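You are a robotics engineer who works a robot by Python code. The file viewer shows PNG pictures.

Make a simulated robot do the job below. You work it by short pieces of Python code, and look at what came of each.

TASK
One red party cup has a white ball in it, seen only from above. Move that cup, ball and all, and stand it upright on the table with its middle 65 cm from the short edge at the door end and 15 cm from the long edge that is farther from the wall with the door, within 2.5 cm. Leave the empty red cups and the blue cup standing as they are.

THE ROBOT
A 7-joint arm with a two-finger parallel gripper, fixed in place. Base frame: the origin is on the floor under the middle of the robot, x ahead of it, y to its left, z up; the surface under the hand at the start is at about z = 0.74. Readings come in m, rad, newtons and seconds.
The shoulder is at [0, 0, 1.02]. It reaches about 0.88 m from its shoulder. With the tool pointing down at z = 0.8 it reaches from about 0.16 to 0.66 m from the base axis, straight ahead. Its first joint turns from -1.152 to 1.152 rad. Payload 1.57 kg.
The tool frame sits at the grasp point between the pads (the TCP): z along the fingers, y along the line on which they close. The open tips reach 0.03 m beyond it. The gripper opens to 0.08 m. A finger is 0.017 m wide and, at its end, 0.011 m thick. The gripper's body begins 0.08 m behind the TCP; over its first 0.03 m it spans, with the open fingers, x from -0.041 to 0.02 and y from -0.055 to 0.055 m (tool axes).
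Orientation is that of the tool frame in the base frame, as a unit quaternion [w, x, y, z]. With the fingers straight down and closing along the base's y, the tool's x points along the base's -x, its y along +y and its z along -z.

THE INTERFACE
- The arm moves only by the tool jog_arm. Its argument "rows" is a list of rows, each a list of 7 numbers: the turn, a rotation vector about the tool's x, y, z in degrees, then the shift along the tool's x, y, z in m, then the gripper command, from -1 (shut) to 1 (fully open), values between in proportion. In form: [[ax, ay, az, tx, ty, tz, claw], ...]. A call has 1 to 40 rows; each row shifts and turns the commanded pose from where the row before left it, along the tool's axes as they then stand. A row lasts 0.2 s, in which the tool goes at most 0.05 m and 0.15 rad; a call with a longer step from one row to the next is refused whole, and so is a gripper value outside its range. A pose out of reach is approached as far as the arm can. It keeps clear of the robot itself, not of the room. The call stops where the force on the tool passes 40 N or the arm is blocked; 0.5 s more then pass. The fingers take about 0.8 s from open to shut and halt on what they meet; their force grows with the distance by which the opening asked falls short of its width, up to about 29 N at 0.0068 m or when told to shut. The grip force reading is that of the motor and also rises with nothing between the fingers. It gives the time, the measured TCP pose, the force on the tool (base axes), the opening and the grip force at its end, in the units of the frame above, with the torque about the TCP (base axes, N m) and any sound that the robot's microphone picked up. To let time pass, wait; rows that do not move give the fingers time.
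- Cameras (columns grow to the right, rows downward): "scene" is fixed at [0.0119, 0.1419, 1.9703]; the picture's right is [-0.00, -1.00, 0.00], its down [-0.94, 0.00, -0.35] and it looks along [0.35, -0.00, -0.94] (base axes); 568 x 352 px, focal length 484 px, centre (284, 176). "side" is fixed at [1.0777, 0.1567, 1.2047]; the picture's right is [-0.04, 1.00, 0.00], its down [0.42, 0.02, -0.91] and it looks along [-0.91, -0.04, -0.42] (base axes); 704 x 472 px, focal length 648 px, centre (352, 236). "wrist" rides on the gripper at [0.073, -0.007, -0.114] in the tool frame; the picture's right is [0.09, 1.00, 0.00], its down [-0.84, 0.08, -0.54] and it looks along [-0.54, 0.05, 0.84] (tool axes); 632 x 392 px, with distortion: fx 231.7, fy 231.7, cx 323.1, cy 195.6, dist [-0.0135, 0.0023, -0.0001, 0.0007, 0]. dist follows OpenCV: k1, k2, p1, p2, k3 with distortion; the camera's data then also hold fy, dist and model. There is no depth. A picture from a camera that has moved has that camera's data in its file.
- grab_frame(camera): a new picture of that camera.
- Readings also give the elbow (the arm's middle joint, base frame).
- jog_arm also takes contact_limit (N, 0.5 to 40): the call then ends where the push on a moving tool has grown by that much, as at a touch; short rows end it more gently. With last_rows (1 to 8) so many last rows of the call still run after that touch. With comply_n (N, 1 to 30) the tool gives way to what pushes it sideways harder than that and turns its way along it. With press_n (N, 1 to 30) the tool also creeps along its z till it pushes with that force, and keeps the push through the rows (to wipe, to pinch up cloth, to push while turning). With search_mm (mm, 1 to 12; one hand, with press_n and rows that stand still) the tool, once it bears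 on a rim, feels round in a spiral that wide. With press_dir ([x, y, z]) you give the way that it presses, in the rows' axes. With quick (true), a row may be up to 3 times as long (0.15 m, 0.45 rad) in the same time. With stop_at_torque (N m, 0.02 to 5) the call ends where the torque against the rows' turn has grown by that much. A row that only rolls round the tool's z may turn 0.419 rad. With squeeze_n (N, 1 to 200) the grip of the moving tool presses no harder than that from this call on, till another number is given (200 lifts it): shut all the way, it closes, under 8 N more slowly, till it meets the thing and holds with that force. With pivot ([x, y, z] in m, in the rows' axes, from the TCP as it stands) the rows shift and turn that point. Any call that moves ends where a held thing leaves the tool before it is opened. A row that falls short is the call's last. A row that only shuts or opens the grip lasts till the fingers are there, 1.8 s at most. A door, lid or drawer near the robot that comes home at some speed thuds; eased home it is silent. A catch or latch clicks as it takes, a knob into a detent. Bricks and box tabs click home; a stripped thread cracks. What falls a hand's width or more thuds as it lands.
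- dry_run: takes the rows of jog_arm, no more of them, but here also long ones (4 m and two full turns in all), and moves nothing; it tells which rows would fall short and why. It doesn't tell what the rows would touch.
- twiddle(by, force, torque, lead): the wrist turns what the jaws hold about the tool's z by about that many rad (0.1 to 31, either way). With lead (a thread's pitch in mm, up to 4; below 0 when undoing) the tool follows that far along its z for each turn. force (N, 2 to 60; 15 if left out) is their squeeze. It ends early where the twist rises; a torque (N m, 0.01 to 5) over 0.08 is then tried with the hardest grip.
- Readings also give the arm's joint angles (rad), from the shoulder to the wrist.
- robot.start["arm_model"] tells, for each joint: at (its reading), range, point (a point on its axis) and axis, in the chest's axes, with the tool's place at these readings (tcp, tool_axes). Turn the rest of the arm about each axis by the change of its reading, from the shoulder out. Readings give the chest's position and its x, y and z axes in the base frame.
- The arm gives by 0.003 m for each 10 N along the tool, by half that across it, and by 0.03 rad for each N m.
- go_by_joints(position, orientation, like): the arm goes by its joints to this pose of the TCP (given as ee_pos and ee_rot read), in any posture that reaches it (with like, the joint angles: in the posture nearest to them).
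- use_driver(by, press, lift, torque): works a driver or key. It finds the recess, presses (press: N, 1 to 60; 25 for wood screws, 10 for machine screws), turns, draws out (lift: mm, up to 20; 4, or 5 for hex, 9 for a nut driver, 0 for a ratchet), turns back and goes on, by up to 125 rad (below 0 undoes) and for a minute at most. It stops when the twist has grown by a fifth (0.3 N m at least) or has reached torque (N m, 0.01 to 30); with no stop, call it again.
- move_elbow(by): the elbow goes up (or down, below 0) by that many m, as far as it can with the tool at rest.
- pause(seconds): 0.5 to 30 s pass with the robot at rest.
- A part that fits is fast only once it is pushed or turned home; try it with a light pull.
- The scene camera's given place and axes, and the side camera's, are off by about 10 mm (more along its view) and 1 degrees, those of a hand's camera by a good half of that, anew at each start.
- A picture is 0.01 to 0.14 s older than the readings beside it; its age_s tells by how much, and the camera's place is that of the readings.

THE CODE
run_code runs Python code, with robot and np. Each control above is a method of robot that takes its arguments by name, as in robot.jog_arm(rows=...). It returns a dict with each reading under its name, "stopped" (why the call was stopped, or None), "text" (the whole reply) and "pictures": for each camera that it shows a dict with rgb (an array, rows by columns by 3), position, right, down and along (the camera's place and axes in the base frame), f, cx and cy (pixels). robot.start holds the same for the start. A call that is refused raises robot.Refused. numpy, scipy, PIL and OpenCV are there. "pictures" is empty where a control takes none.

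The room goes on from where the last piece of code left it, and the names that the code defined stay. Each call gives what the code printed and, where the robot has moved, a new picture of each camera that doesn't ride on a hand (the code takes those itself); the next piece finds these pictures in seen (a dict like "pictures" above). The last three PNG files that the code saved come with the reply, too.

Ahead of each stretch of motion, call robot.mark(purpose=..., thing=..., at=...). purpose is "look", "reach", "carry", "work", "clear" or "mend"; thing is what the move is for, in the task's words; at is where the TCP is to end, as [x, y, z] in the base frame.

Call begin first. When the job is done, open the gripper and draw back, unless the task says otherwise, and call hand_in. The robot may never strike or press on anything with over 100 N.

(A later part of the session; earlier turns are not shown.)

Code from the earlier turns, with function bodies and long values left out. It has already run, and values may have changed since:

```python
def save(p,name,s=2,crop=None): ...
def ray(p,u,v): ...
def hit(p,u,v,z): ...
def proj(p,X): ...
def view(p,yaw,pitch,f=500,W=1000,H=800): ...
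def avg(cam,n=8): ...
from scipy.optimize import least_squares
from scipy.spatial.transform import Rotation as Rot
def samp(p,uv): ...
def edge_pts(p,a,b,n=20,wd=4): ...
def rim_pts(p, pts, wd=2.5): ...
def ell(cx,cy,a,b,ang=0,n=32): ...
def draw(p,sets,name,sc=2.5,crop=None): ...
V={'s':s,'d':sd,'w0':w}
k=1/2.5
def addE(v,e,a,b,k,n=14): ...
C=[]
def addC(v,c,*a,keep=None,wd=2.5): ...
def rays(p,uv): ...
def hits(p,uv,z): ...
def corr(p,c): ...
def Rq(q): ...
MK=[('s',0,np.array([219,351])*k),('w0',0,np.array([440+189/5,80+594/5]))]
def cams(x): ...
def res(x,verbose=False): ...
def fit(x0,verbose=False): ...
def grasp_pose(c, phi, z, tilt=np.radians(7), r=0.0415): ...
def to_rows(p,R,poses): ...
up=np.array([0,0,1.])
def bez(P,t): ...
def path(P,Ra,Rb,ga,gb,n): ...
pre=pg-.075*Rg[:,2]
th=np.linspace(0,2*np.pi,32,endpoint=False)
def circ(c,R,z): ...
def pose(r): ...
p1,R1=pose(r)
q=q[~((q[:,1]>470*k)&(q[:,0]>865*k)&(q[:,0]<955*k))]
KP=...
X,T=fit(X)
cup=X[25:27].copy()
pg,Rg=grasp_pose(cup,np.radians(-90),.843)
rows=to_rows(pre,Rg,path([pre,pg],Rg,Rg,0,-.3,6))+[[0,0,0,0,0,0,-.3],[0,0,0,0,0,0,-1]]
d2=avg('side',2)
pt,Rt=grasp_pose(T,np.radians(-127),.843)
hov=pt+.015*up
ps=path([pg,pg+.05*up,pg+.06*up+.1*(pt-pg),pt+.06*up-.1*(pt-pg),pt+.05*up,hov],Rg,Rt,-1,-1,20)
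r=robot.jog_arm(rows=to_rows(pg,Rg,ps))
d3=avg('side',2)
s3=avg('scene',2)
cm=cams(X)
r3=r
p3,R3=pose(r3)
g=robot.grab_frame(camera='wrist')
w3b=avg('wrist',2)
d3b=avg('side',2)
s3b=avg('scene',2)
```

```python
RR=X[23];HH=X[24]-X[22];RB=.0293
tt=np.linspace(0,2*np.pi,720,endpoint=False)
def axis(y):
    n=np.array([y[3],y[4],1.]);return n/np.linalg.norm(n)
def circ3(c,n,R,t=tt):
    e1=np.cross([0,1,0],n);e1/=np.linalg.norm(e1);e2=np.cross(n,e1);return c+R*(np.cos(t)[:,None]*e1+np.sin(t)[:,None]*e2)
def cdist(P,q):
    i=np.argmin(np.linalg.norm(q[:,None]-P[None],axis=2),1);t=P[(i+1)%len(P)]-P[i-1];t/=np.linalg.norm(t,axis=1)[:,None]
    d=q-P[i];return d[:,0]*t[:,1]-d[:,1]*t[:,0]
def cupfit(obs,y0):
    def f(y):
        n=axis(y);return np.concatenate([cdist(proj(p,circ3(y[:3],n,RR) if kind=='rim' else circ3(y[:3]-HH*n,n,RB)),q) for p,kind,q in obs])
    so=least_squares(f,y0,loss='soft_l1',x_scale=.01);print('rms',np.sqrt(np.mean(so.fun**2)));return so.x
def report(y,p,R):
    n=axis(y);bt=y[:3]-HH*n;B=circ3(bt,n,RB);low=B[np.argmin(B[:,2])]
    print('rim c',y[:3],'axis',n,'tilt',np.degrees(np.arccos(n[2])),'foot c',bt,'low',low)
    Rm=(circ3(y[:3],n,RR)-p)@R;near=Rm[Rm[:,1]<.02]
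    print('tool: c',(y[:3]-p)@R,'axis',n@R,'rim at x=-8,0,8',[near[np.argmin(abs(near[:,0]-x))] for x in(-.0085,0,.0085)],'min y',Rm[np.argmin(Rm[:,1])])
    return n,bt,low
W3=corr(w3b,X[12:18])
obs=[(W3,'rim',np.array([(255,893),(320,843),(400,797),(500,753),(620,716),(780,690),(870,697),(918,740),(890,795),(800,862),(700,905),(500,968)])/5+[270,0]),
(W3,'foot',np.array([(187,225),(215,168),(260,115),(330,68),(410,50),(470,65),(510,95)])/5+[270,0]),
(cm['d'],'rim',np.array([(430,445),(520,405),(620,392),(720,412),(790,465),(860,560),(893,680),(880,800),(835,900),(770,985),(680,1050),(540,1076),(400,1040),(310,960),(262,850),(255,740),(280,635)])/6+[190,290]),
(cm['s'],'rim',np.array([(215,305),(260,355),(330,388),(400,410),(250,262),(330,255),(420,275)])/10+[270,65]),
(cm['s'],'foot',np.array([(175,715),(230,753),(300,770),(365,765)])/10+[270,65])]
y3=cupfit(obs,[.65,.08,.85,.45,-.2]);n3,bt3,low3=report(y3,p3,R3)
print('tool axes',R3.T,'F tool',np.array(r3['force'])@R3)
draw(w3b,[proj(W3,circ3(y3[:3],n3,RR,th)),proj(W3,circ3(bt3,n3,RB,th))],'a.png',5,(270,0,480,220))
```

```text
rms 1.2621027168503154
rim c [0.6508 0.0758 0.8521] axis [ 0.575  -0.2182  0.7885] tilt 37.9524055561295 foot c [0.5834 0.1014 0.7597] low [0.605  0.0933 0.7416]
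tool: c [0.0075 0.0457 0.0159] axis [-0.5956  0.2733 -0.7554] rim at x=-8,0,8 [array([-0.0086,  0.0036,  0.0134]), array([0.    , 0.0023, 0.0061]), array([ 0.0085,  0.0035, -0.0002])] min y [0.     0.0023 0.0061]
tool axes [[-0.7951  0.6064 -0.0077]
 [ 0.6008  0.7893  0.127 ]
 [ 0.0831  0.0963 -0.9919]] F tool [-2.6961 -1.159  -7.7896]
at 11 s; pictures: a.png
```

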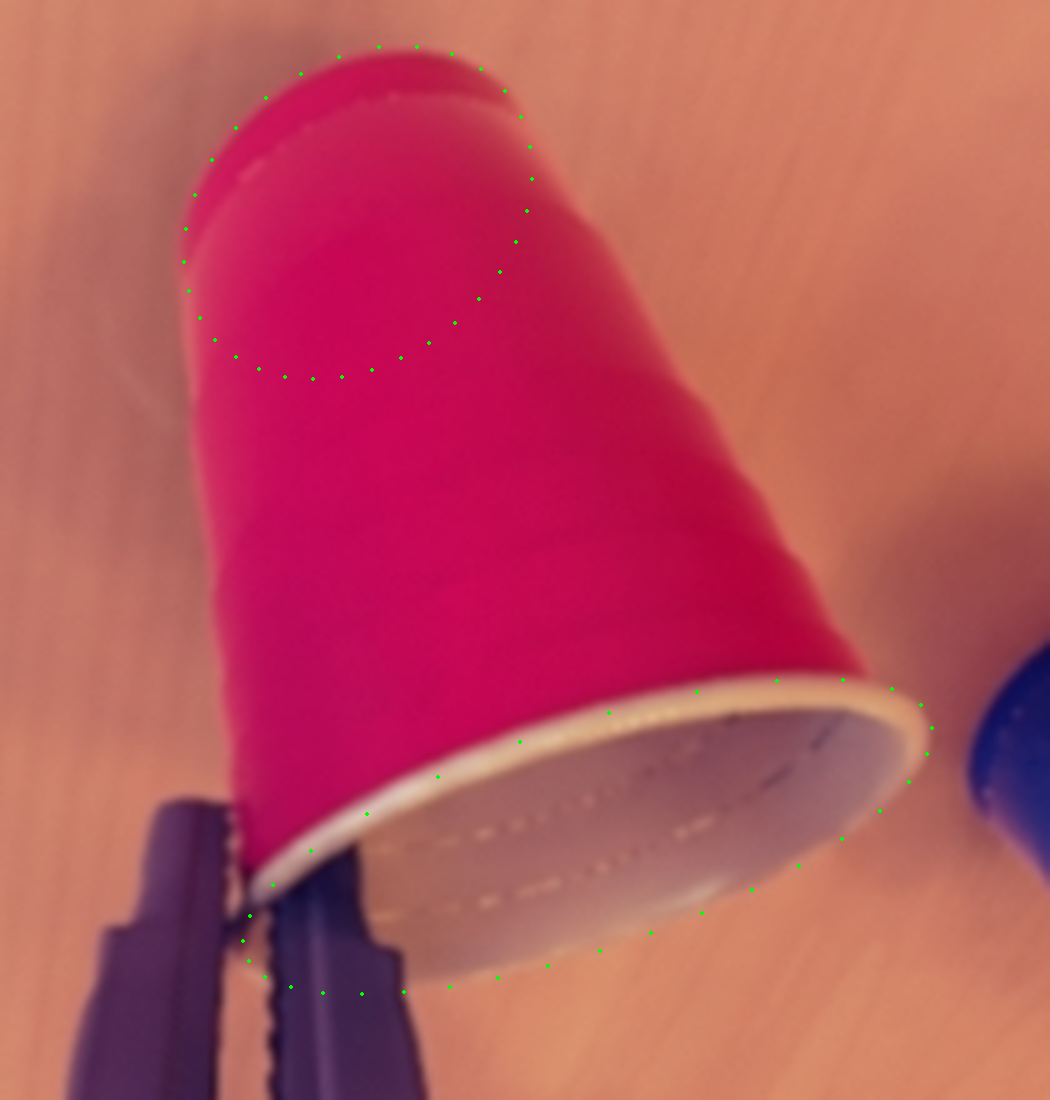

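```python
robot.mark(purpose='mend',thing='red party cup with the white ball',at=p3.tolist())
r=robot.jog_arm(rows=[[0,0,0,0,0,0,-1]],squeeze_n=200);print(r['text'])
p4,R4=pose(r)
w4=avg('wrist',2);d4=avg('side',2)
W4=corr(w4,X[12:18])
draw(w4,[proj(W4,circ3(y3[:3],n3,RR,th)),proj(W4,circ3(bt3,n3,RB,th))],'a.png',4,(270,0,480,220))
draw(d4,[proj(cm['d'],circ3(y3[:3],n3,RR,th))],'b.png',5,(190,290,380,472))
```

```text
time_s: 11.0
ee_pos: [0.6279, 0.0338, 0.862]
ee_rot: [0.024, 0.32, 0.945, 0.059]
force: [1.2, -3.4, 7.0]
mean force: [1.08, -3.49, 7.68]
moment: [-0.1, 0.05, 0.01]
gripper_width: 0.0048
grasp_force: 29.2
joint angles: [-0.023, 0.981, 0.155, 0.853, 0.108, 1.068, 0.627]
elbow: [0.3308, 0.0065, 1.1766]
joints allow a turn about the tool's z of: [2.269, -3.491]
chest position: [-0.0011, -0.0013, 1.0204]
chest axes: [[1.0, 0.0, 0.0001], [0.0, 1.0, 0.0001], [-0.0001, -0.0001, 1.0]]
at 11 s; pictures: scene, side, a.png, b.png
```

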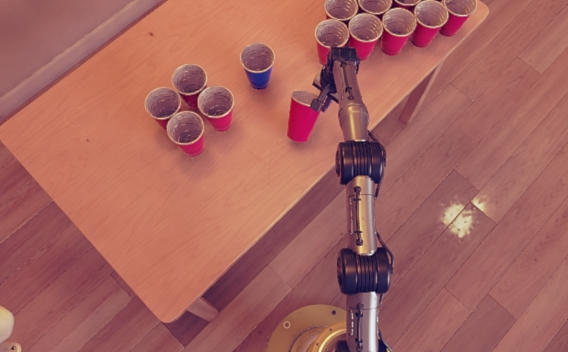

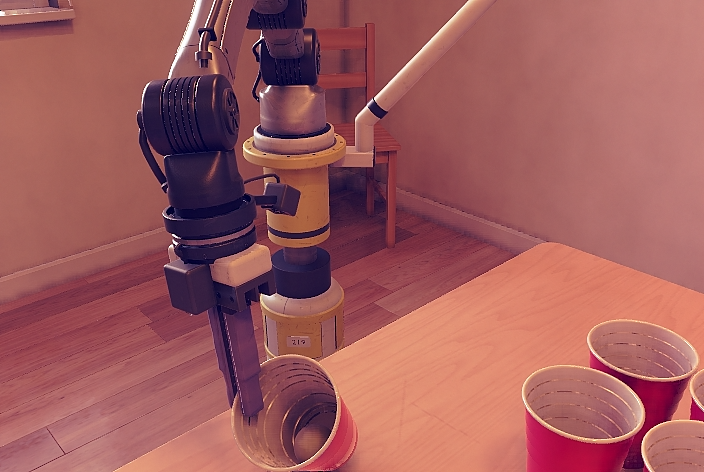

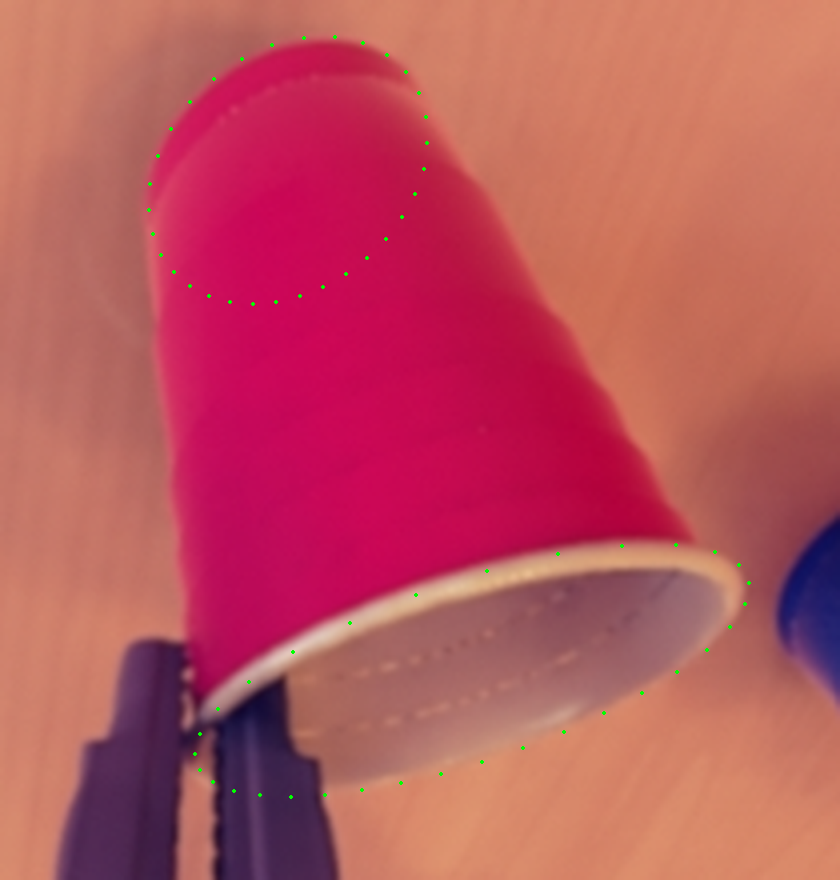

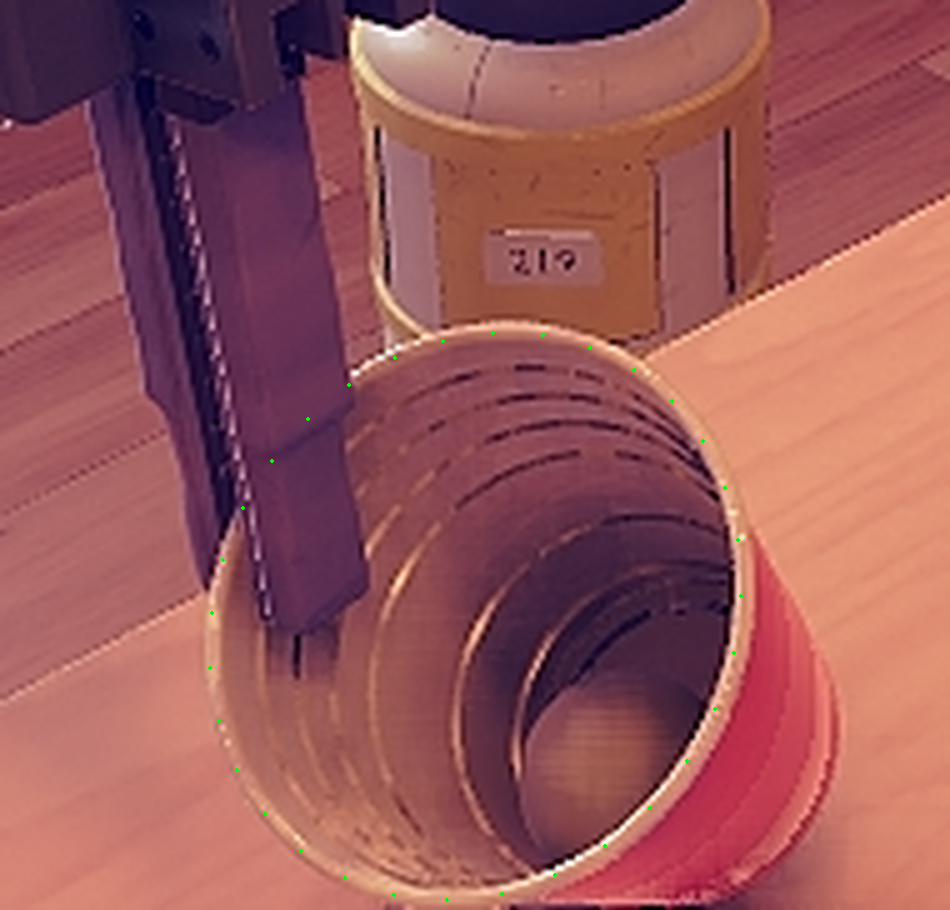

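```python
def upright(n,bt,p,R,goal):
    ax=np.cross(n,up);Q=Rot.from_rotvec(ax/np.linalg.norm(ax)*np.arccos(n[2])).as_matrix()
    return goal+Q@(p-bt),Q@R
pu,Ru=upright(n3,bt3,p4,R4,np.r_[T,X[22]+.018]);print(pu,Ru.T)
ps=path([hov,hov+.026*up,pu+.004*up,pu],Rt,Ru,-1,-1,14)
# position leads the turn, so that the foot is clear first
zs=[.866,.875,.880,.881,.881]
ps=[(np.r_[p[:2],zs[i] if i<5 else max(p[2],.881+(pu[2]-.881)*(i-4)/9)],R,g) for i,(p,R,g) in enumerate(ps)]
nT=n3@R4;bT=(bt3-p4)@R4;cT=(y3[:3]-p4)@R4
for p,R,g in ps: print(p,circ3(p+R@bT,R@nT,RB)[:,2].min())
dr=robot.dry_run(rows=to_rows(hov,Rt,ps))['text'];print(dr)
assert 'every row is in reach' in dr
robot.mark(purpose='mend',thing='red party cup with the white ball',at=pu.tolist())
r=robot.jog_arm(rows=to_rows(hov,Rt,ps[:5]));print(r['text'],ps[4][0])
def look(r):
    global wl,dl,sl_,WL
    p,R=pose(r);wl=avg('wrist',2);dl=avg('side',2);sl_=avg('scene',2);WL=corr(wl,X[12:18])
    draw(wl,[proj(WL,circ3(p+R@cT,R@nT,RR,th)),proj(WL,circ3(p+R@bT,R@nT,RB,th))],'a.png',2.5)
    draw(dl,[proj(cm['d'],circ3(p+R@cT,R@nT,RR,th))],'b.png',4,(150,240,420,472))
look(r)
```

```text
[0.6236 0.0303 0.8789] [[-0.6002  0.5344 -0.5952]
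 [ 0.4733  0.8371  0.2744]
 [ 0.6449 -0.117  -0.7553]]
[0.626  0.0375 0.866 ] 0.7454602929057823
[0.626  0.0374 0.875 ] 0.7533460295082103
[0.626  0.0374 0.88  ] 0.7568136146054905
[0.6259 0.0373 0.881 ] 0.7561727693107494
[0.6259 0.0372 0.881 ] 0.7547202691627575
[0.6258 0.0369 0.8808] 0.7534641922409774
[0.6257 0.0365 0.8805] 0.7528024346154187
[0.6255 0.0359 0.8803] 0.7527941993450898
[0.6252 0.035  0.8801] 0.7533893995079108
[0.6248 0.0338 0.8798] 0.7544350545595787
[0.6242 0.0321 0.881 ] 0.7571361516283318
[0.6238 0.0307 0.8803] 0.7578720472829439
[0.6236 0.0303 0.8793] 0.7578543574636187
[0.6236 0.0303 0.8789] 0.757842832009046
every row is in reach
time_s: 12.5
ee_pos: [0.6267, 0.0367, 0.8809]
ee_rot: [0.119, 0.31, 0.942, 0.054]
force: [0.2, 0.2, -0.8]
moment: [0.03, -0.01, -0.02]
gripper_width: 0.0047
grasp_force: 29.1
joint angles: [-0.051, 0.789, 0.264, 1.054, 0.021, 0.773, 0.674]
elbow: [0.305, 0.0153, 1.2164]
joints allow a turn about the tool's z of: [2.269, -3.665]
chest position: [-0.001, -0.0012, 1.0204]
chest axes: [[1.0, 0.0, 0.0], [0.0, 1.0, 0.0], [0.0, 0.0, 1.0]] [0.6259 0.0372 0.881 ]
at 12 s; pictures: scene, side, a.png, b.png
```

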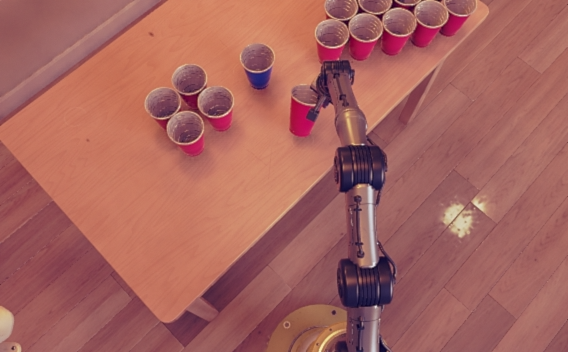

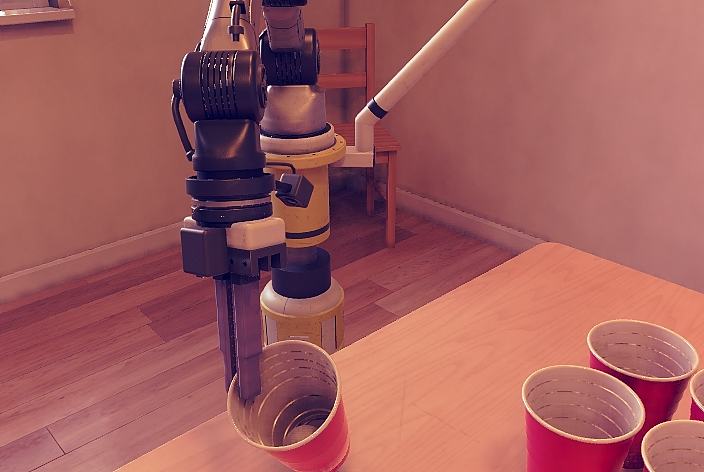

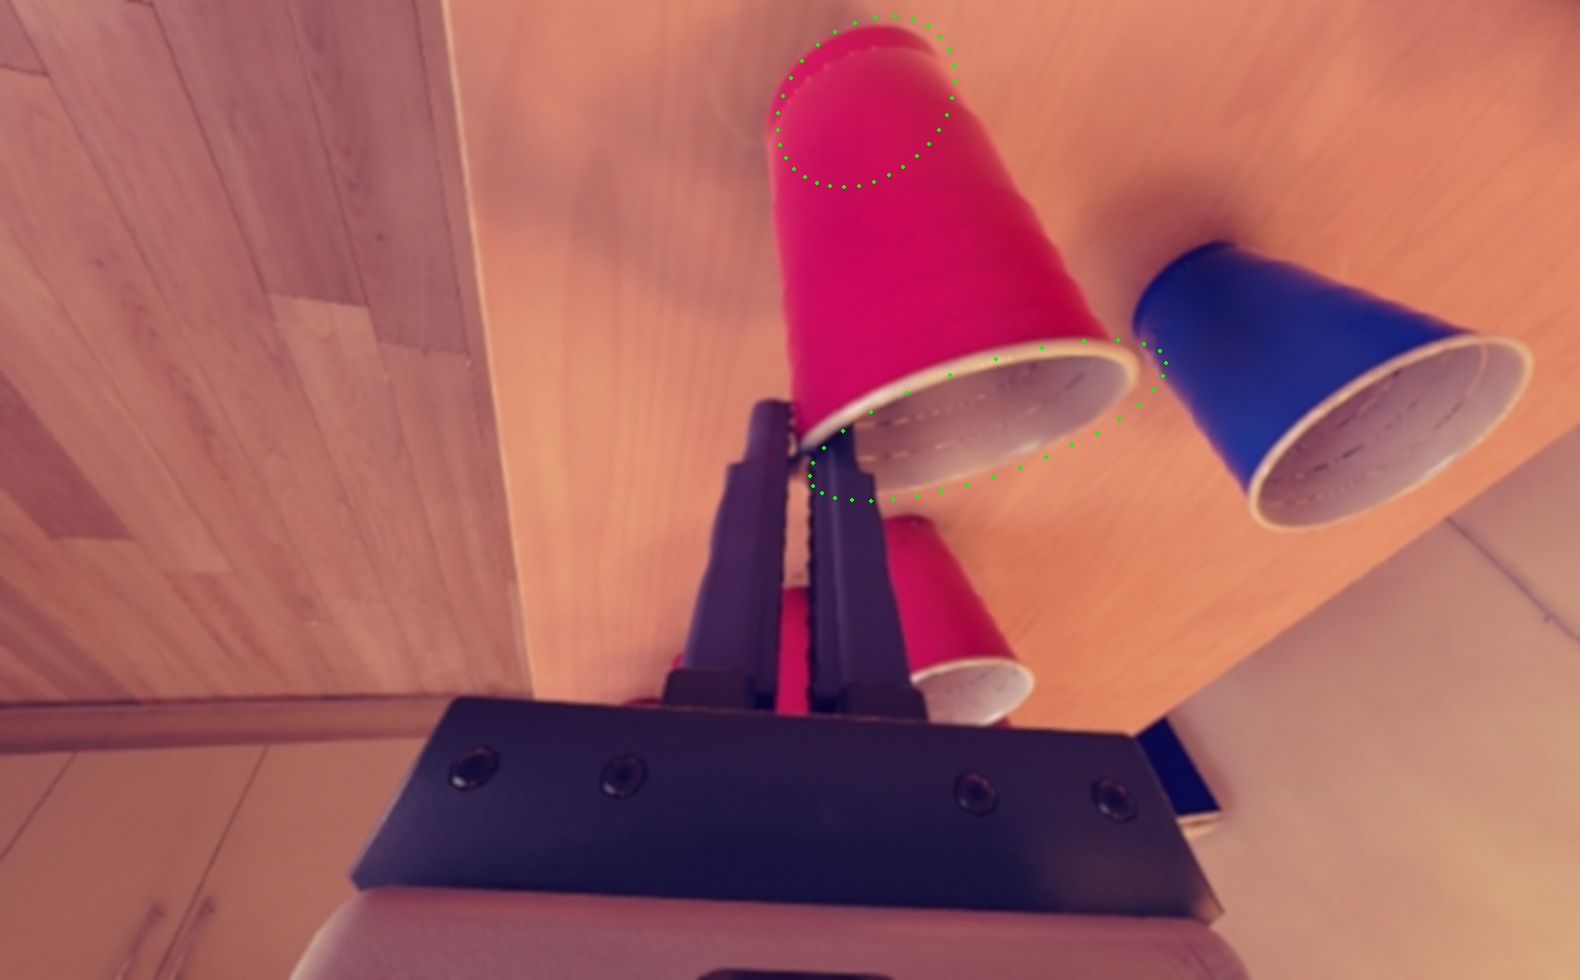

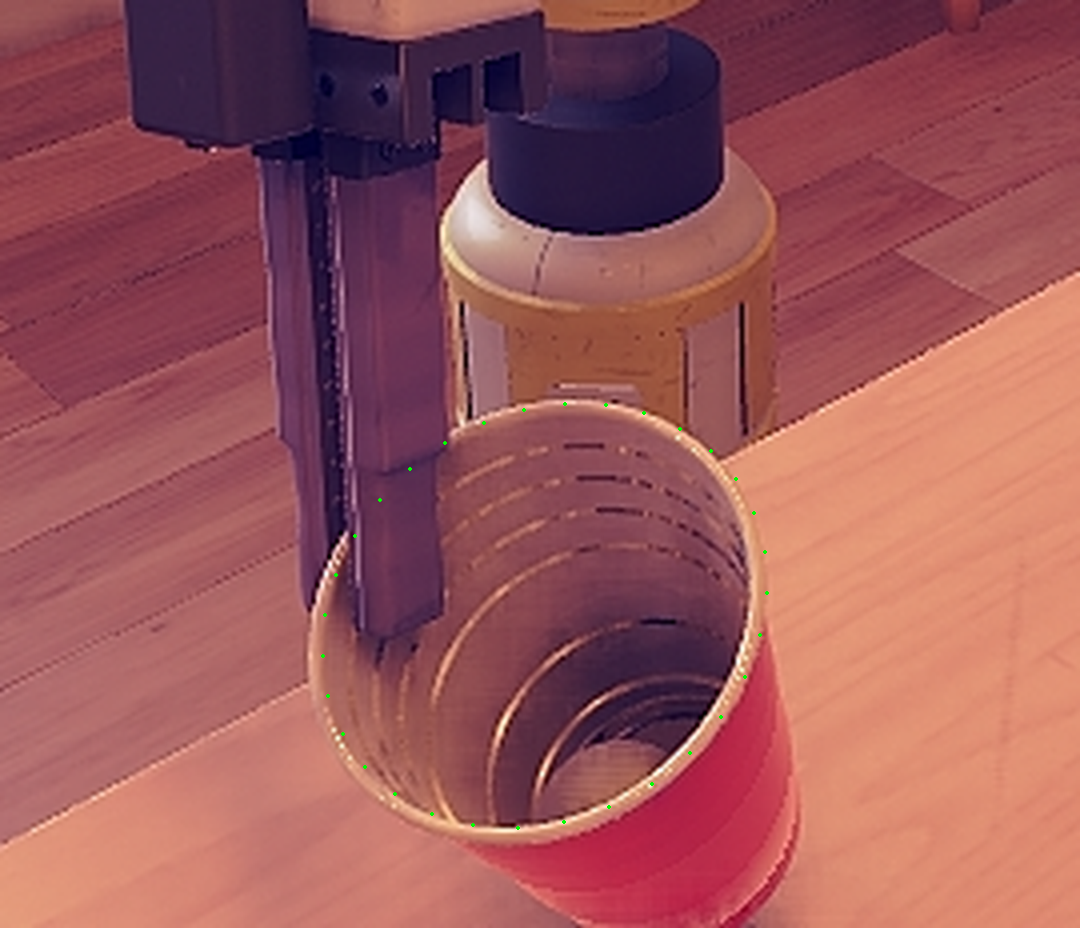

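```python
p5,R5=pose(r)
wr=obs[0][2];wf=obs[1][2]
print('wrist diff on cup',np.abs(wl['rgbf']-w4['rgbf'])[40:180,330:380].mean())
obs5=[(WL,'rim',wr),(WL,'foot',wf),(cm['d'],'rim',np.array([(455,436),(520,411),(580,404),(650,416),(705,449),(745,510),(760,590),(745,670),(705,735),(640,795),(560,830),(480,833),(400,803),(345,750),(316,670),(325,585)])/4+[150,240])]
y5=cupfit(obs5,np.r_[p5+R5@cT,(R5@nT)[:2]/(R5@nT)[2]]);n5,bt5,low5=report(y5,p5,R5)
nT=n5@R5;bT=(bt5-p5)@R5;cT=(y5[:3]-p5)@R5
pu,Ru=upright(n5,bt5,p5,R5,np.r_[T,X[22]+.013]);print(pu)
pc,Rc=ps[4][:2]
ps2=path([pc,pu],Rc,Ru,-1,-1,9)
lows=[circ3(p+R@bT,R@nT,RB)[:,2].min() for p,R,g in ps2];print(np.array(lows))
assert min(lows)>.746
robot.mark(purpose='mend',thing='red party cup with the white ball',at=pu.tolist())
r=robot.jog_arm(rows=to_rows(pc,Rc,ps2));print(r['text'],pu)
look(r);save(sl_,'c.png',8,(250,50,370,160))
```

```text
wrist diff on cup 4.269571428571428
rms 2.067105923099819
rim c [0.6505 0.0762 0.8703] axis [ 0.4201 -0.1402  0.8966] tilt 26.290893743955134 foot c [0.6012 0.0927 0.7652] low [0.6262 0.0844 0.7522]
tool: c [0.0071 0.0434 0.0175] axis [-0.5821  0.2846 -0.7617] rim at x=-8,0,8 [array([-0.0086,  0.0012,  0.0137]), array([-0.0001,  0.0001,  0.0068]), array([0.0085, 0.0015, 0.0007])] min y [-0.0007  0.0001  0.0073]
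[0.6237 0.0322 0.8751]
[0.752  0.751  0.7499 0.7492 0.7493 0.7501 0.7513 0.7524 0.7528]
time_s: 14.5
ee_pos: [0.6233, 0.0325, 0.8742]
ee_rot: [0.343, 0.281, 0.895, 0.052]
force: [-0.4, 0.7, 0.1]
moment: [-0.02, -0.01, -0.01]
gripper_width: 0.0048
grasp_force: 28.8
joint angles: [-0.112, 0.38, 0.885, 1.058, -0.939, 0.215, 1.587]
elbow: [0.2526, 0.03, 1.2185]
joints allow a turn about the tool's z of: [1.92, -5.411]
chest position: [-0.001, -0.0012, 1.0204]
chest axes: [[1.0, 0.0, 0.0], [0.0, 1.0, 0.0], [0.0, 0.0, 1.0]] [0.6237 0.0322 0.8751]
at 15 s; pictures: scene, side, a.png, b.png, c.png
```

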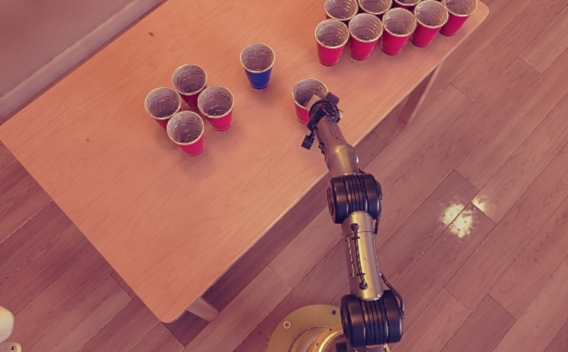

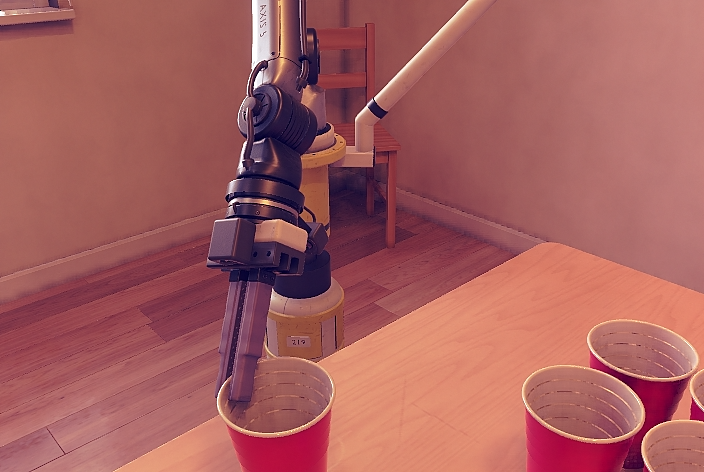

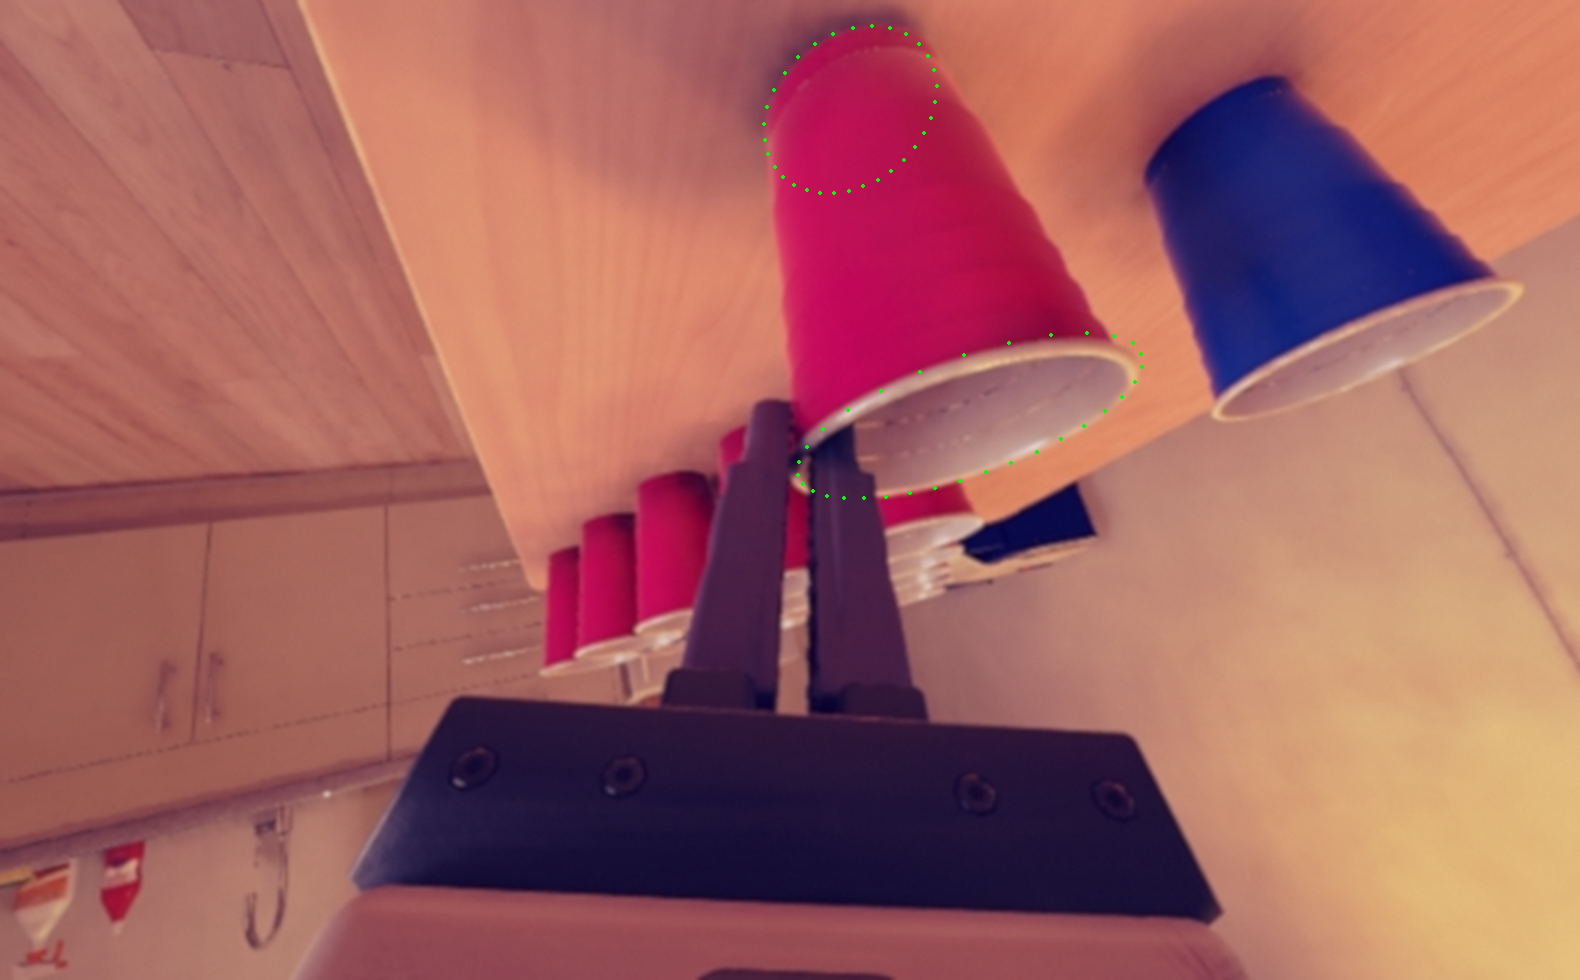

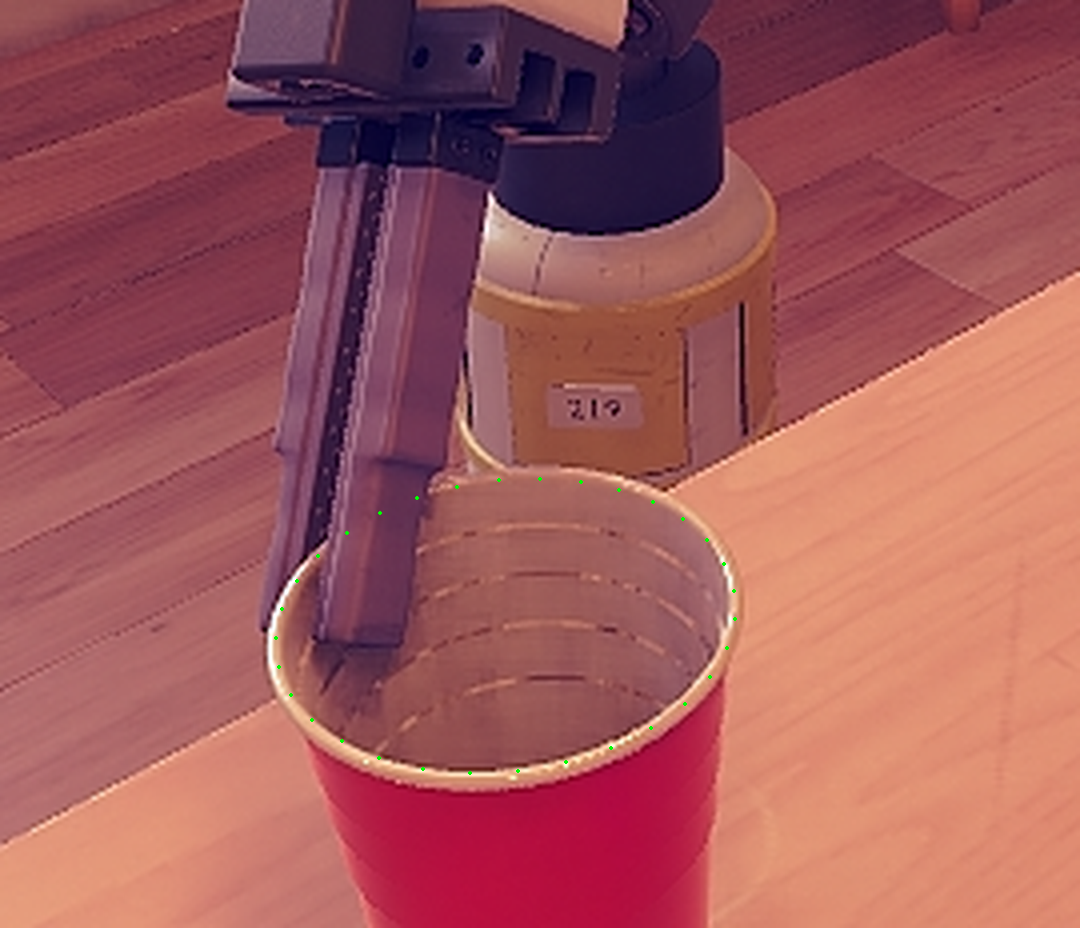

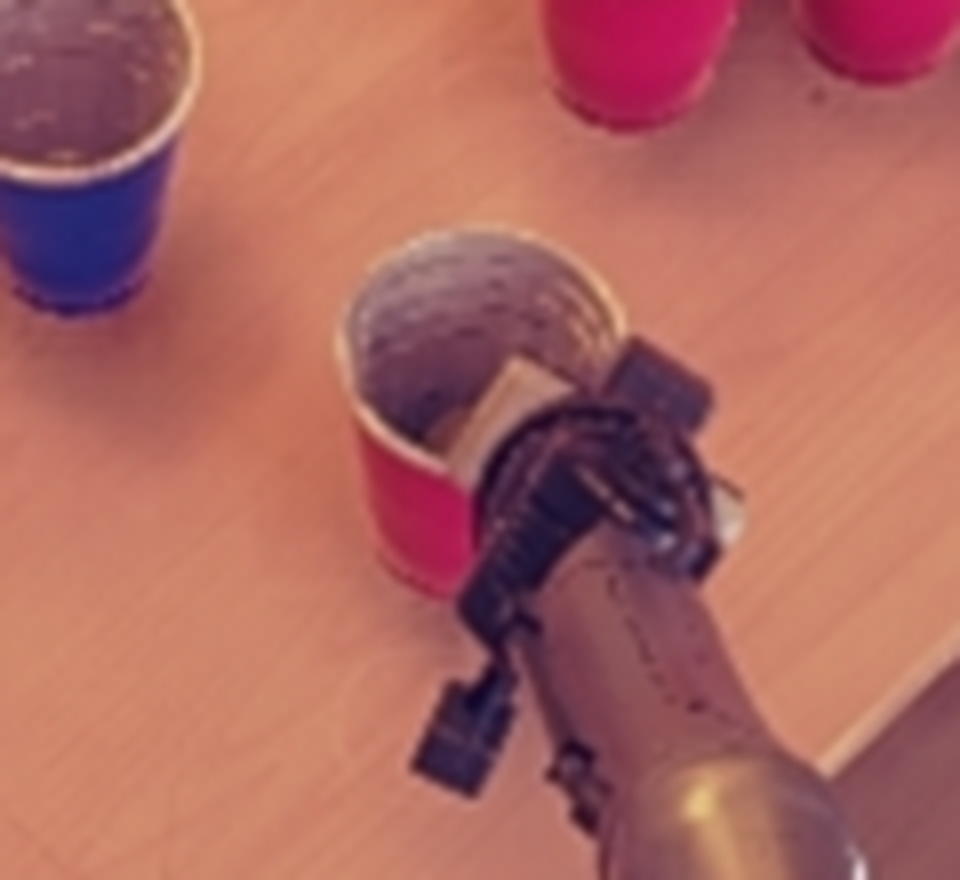

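```python
p6,R6=pose(r)
c6=p6+R6@cT;n6=R6@nT
qd=rim_pts(dl,proj(cm['d'],circ3(c6,n6,RR,th)),4);qd=qd[~((qd[:,0]<150+470/4)&(qd[:,1]<240+570/4))]
qs=rim_pts(sl_,proj(cm['s'],circ3(c6,n6,RR,th)),2);qs=qs[(qs[:,0]<250+440/8)|(qs[:,1]<50+330/8)]
qw=rim_pts(wl,proj(WL,circ3(c6,n6,RR,th)),5);qw=qw[(qw[:,0]>890*k)|(qw[:,1]<440*k)]
for ob in ([(cm['d'],'rim',qd),(cm['s'],'rim',qs)],[(WL,'rim',qw),(WL,'foot',wf)],[(cm['d'],'rim',qd),(cm['s'],'rim',qs),(WL,'rim',qw),(WL,'foot',wf)]):
    y6=cupfit(ob,np.r_[c6,0,0]);n6,bt6,low6=report(y6,p6,R6)
```

```text
rms 0.794202259220165
rim c [0.6496 0.0703 0.8694] axis [ 0.0349 -0.0199  0.9992] tilt 2.3042160708553223 foot c [0.6455 0.0726 0.7522] low [0.671  0.0582 0.7511]
tool: c [0.0072 0.0425 0.0168] axis [-0.616   0.2852 -0.7343] rim at x=-8,0,8 [array([-0.0084,  0.0002,  0.0134]), array([-0.0001, -0.0008,  0.0062]), array([ 0.0085,  0.0007, -0.0005])] min y [-0.0011 -0.0008  0.0069]
rms 2.7154657377336386
rim c [0.6551 0.0696 0.8676] axis [ 0.0239 -0.0256  0.9994] tilt 2.008313867877227 foot c [0.6523 0.0726 0.7505] low [0.6722 0.0512 0.7494]
tool: c [0.0046 0.044  0.0217] axis [-0.6125  0.2753 -0.741 ] rim at x=-8,0,8 [array([-0.0085,  0.0011,  0.0166]), array([-0.    ,  0.0008,  0.0095]), array([0.0084, 0.0029, 0.0033])] min y [-0.0034  0.0006  0.0122]
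rms 1.9188871251894772
rim c [0.6506 0.0701 0.8697] axis [ 0.0215 -0.014   0.9997] tilt 1.4675901617731548 foot c [0.6481 0.0718 0.7526] low [0.6727 0.0558 0.7518]
tool: c [0.0063 0.043  0.0172] axis [-0.6049  0.284  -0.7439] rim at x=-8,0,8 [array([-0.0085,  0.0005,  0.013 ]), array([-0.0001, -0.0003,  0.0059]), array([ 0.0084,  0.0014, -0.0004])] min y [-0.0019 -0.0004  0.0073]
at 15 s; pictures: none, as the robot has not moved
```

```python
n6=axis([0,0,0,.027,-.017]);bt6=y6[:3]-HH*n6
nT=n6@R6;bT=(bt6-p6)@R6;cT=(y6[:3]-p6)@R6
pd_,Rd=upright(n6,bt6,p6,R6,np.r_[T,X[22]])
# keep the small offset between commanded and measured pose
pdc=pd_+(pu-p6);Rdc=Rd@R6.T@Ru
ps3=path([pu,pdc+.004*up],Ru,Rdc,-1,-1,3)+[(pdc+(.004-.001*i)*up,Rdc,-1) for i in range(1,8)]
robot.mark(purpose='carry',thing='red party cup with the white ball',at=pd_.tolist())
r=robot.jog_arm(rows=to_rows(pu,Ru,ps3),contact_limit=2);print(r['text'],pd_)
look(r)
```

```text
time_s: 17.0
ee_pos: [0.6239, 0.0318, 0.8617]
ee_rot: [0.356, 0.279, 0.891, 0.046]
force: [0.7, 0.1, 0.9]
moment: [0.03, -0.03, 0.0]
gripper_width: 0.0047
grasp_force: 28.8
joint angles: [-0.119, 0.34, 1.033, 0.941, -1.042, 0.225, 1.684]
elbow: [0.2445, 0.0262, 1.2015]
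joints allow a turn about the tool's z of: [1.92, -5.76]
chest position: [-0.001, -0.0012, 1.0204]
chest axes: [[1.0, 0.0, 0.0], [0.0, 1.0, 0.0], [0.0, 0.0, 1.0]]
stopped in row 10: the force on the tool changed by as much as was asked; the commanded pose now lies on the row's line, as far along as the tool got [0.6235 0.033  0.8614]
at 17 s; pictures: scene, side, a.png, b.png
```

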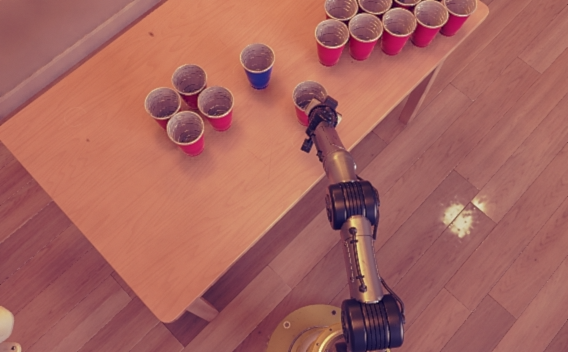

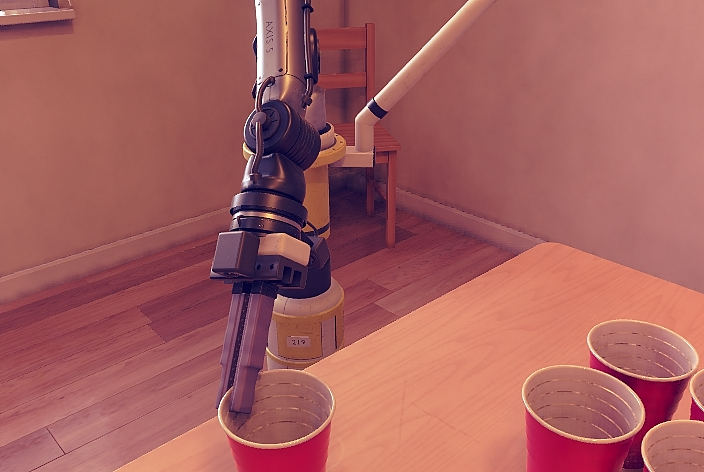

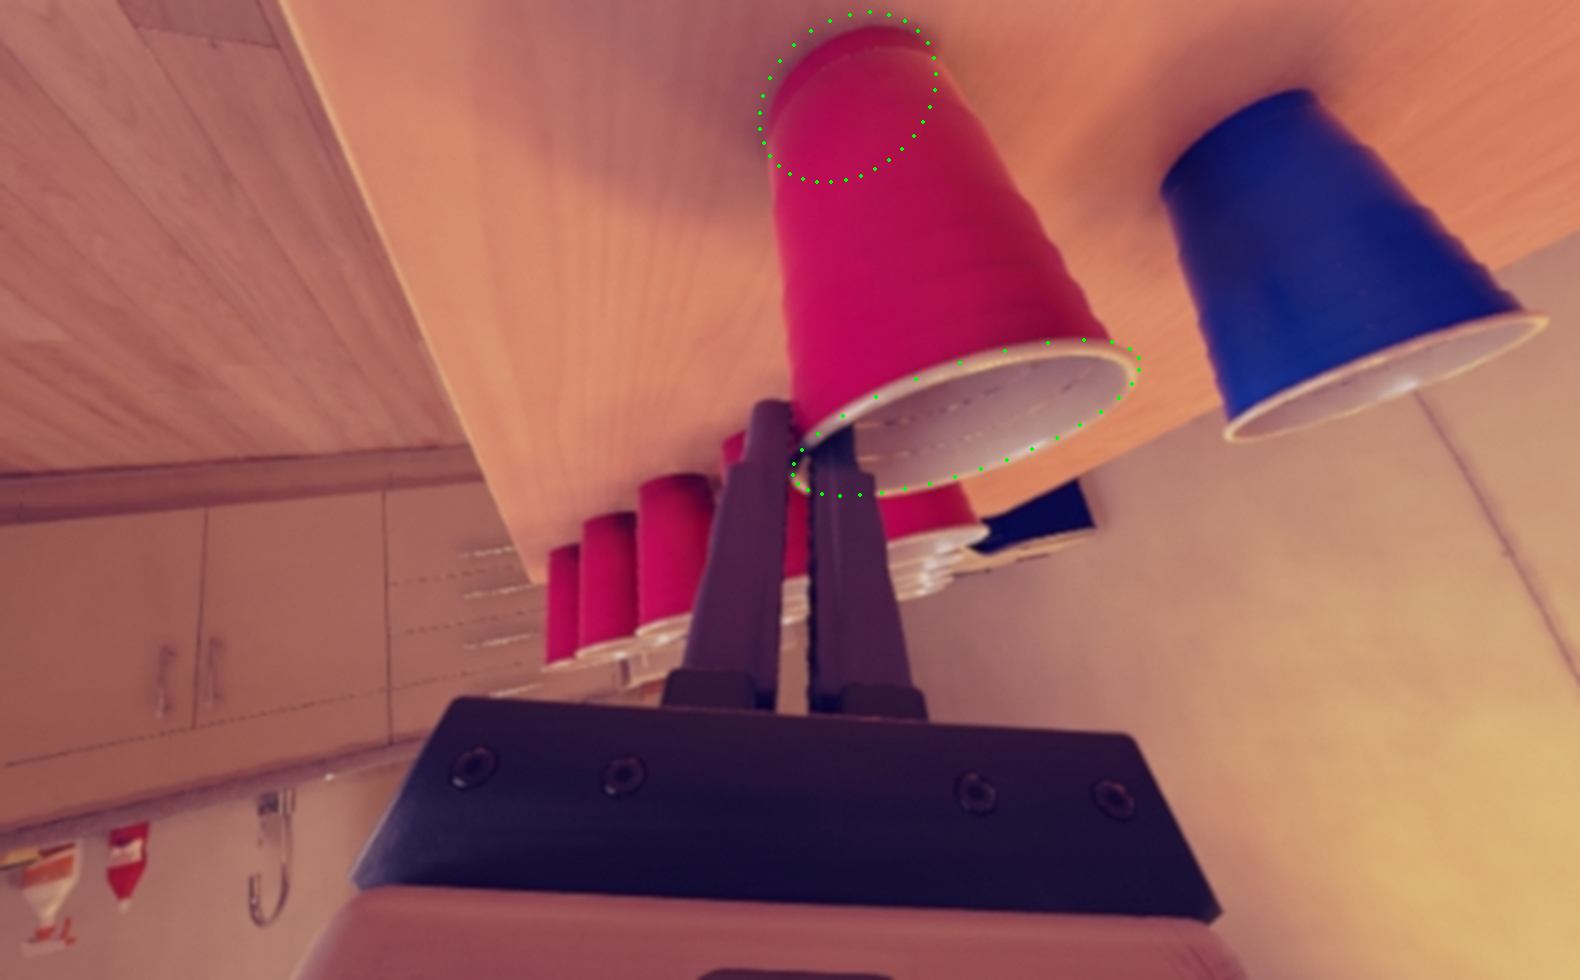

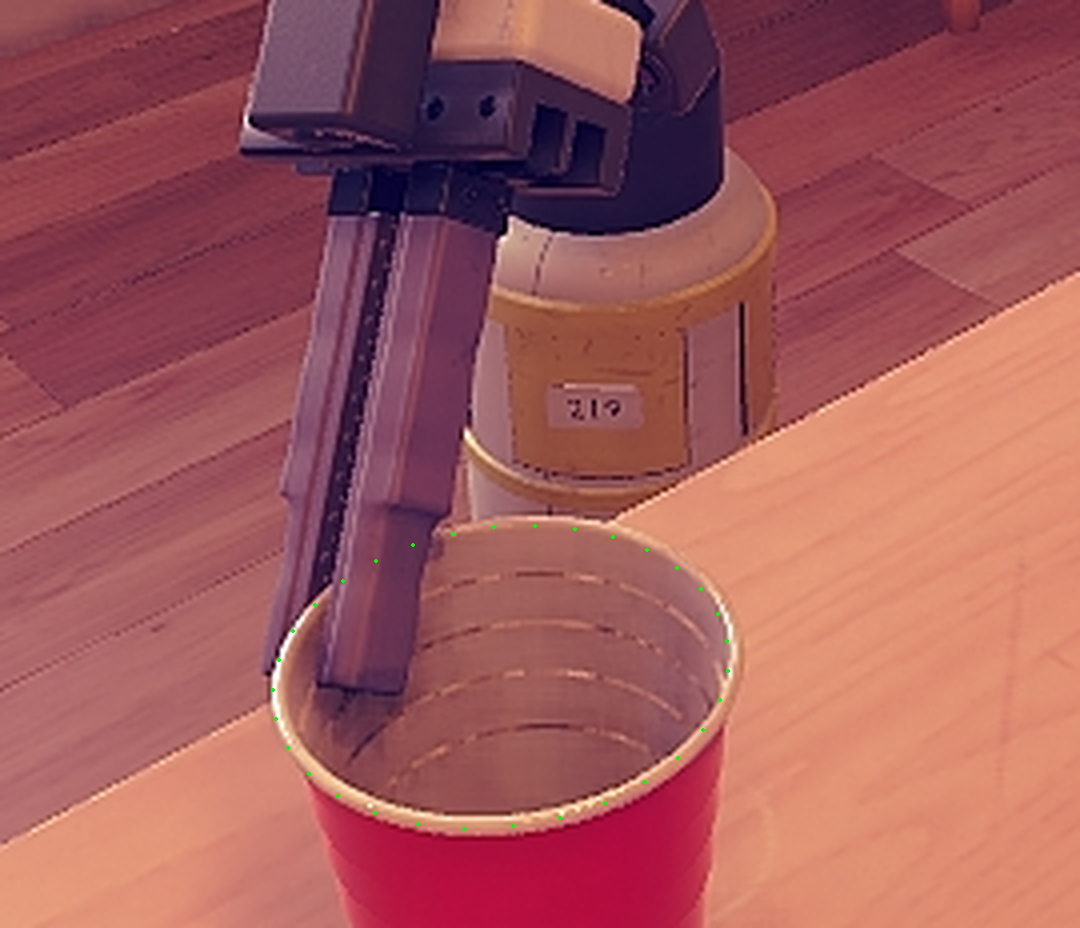

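```python
p7,R7=pose(r)
pe=p7-.15*R7[:,2]
ps4=path([p7,pe],R7,R7,0,0,9)
ps4=[(p,R,float(np.interp(np.linalg.norm(p-p7),[.06,.14],[-.25,1]))) for p,R,g in ps4]
rows=[[0,0,0,0,0,0,-.25],[0,0,0,0,0,0,-.25]]+to_rows(p7,R7,ps4)
dr=robot.dry_run(rows=rows)['text'];print(dr);assert 'every row is in reach' in dr
robot.mark(purpose='clear',thing='red party cup with the white ball',at=pe.tolist())
r=robot.jog_arm(rows=rows);print(r['text'])
wl=avg('wrist',3);dl=avg('side',3);sl_=avg('scene',3);WL=corr(wl,X[12:18])
for nm,p,pc_,wd in(('scene',sl_,cm['s'],2.5),('side',dl,cm['d'],5),('wrist',wl,WL,4)):
    q=rim_pts(p,proj(pc_,circ(T,RR,X[24])),wd);h=hits(pc_,q,X[24])[:,:2]
    c=least_squares(lambda c:(np.linalg.norm(h-c,axis=1)-RR)*1000,T,loss='cauchy').x
    a=np.array([np.cos(X[20]),np.sin(X[20])]);b=np.array([-a[1],a[0]])
    print(nm,c,'from door end',(c-X[18:20])@a,'from near long edge',(c-X[18:20])@b)
draw(wl,[proj(WL,circ(T,RR,X[24]))],'a.png',2.5)
draw(sl_,[proj(cm['s'],circ(c,RR,X[24])) for c in [T,*X[27:37].reshape(5,2)]],'b.png',2.5)
save(sl_,'c.png',10,(270,60,360,150))
```

```text
every row is in reach
time_s: 19.9
ee_pos: [0.5249, 0.0507, 0.9748]
ee_rot: [0.355, 0.28, 0.891, 0.048]
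force: [0.6, -0.2, 0.5]
moment: [0.01, -0.03, -0.02]
gripper_width: 0.0798
grasp_force: 0.0
joint angles: [-0.197, -0.112, 1.0, 1.356, -0.899, 0.312, 1.59]
elbow: [0.1404, 0.0295, 1.299]
joints allow a turn about the tool's z of: [1.745, -5.236]
chest position: [-0.001, -0.0012, 1.0204]
chest axes: [[1.0, 0.0, 0.0], [0.0, 1.0, 0.0], [0.0, 0.0, 1.0]]
scene [0.649  0.0738] from door end 0.6462893129718036 from near long edge 0.15087370363165845
side [0.6493 0.0712] from door end 0.6483464194616194 from near long edge 0.1492688674048055
wrist [0.6527 0.0686] from door end 0.6526954011333758 from near long edge 0.1498279683995506
at 20 s; pictures: scene, side, a.png, b.png, c.png
```

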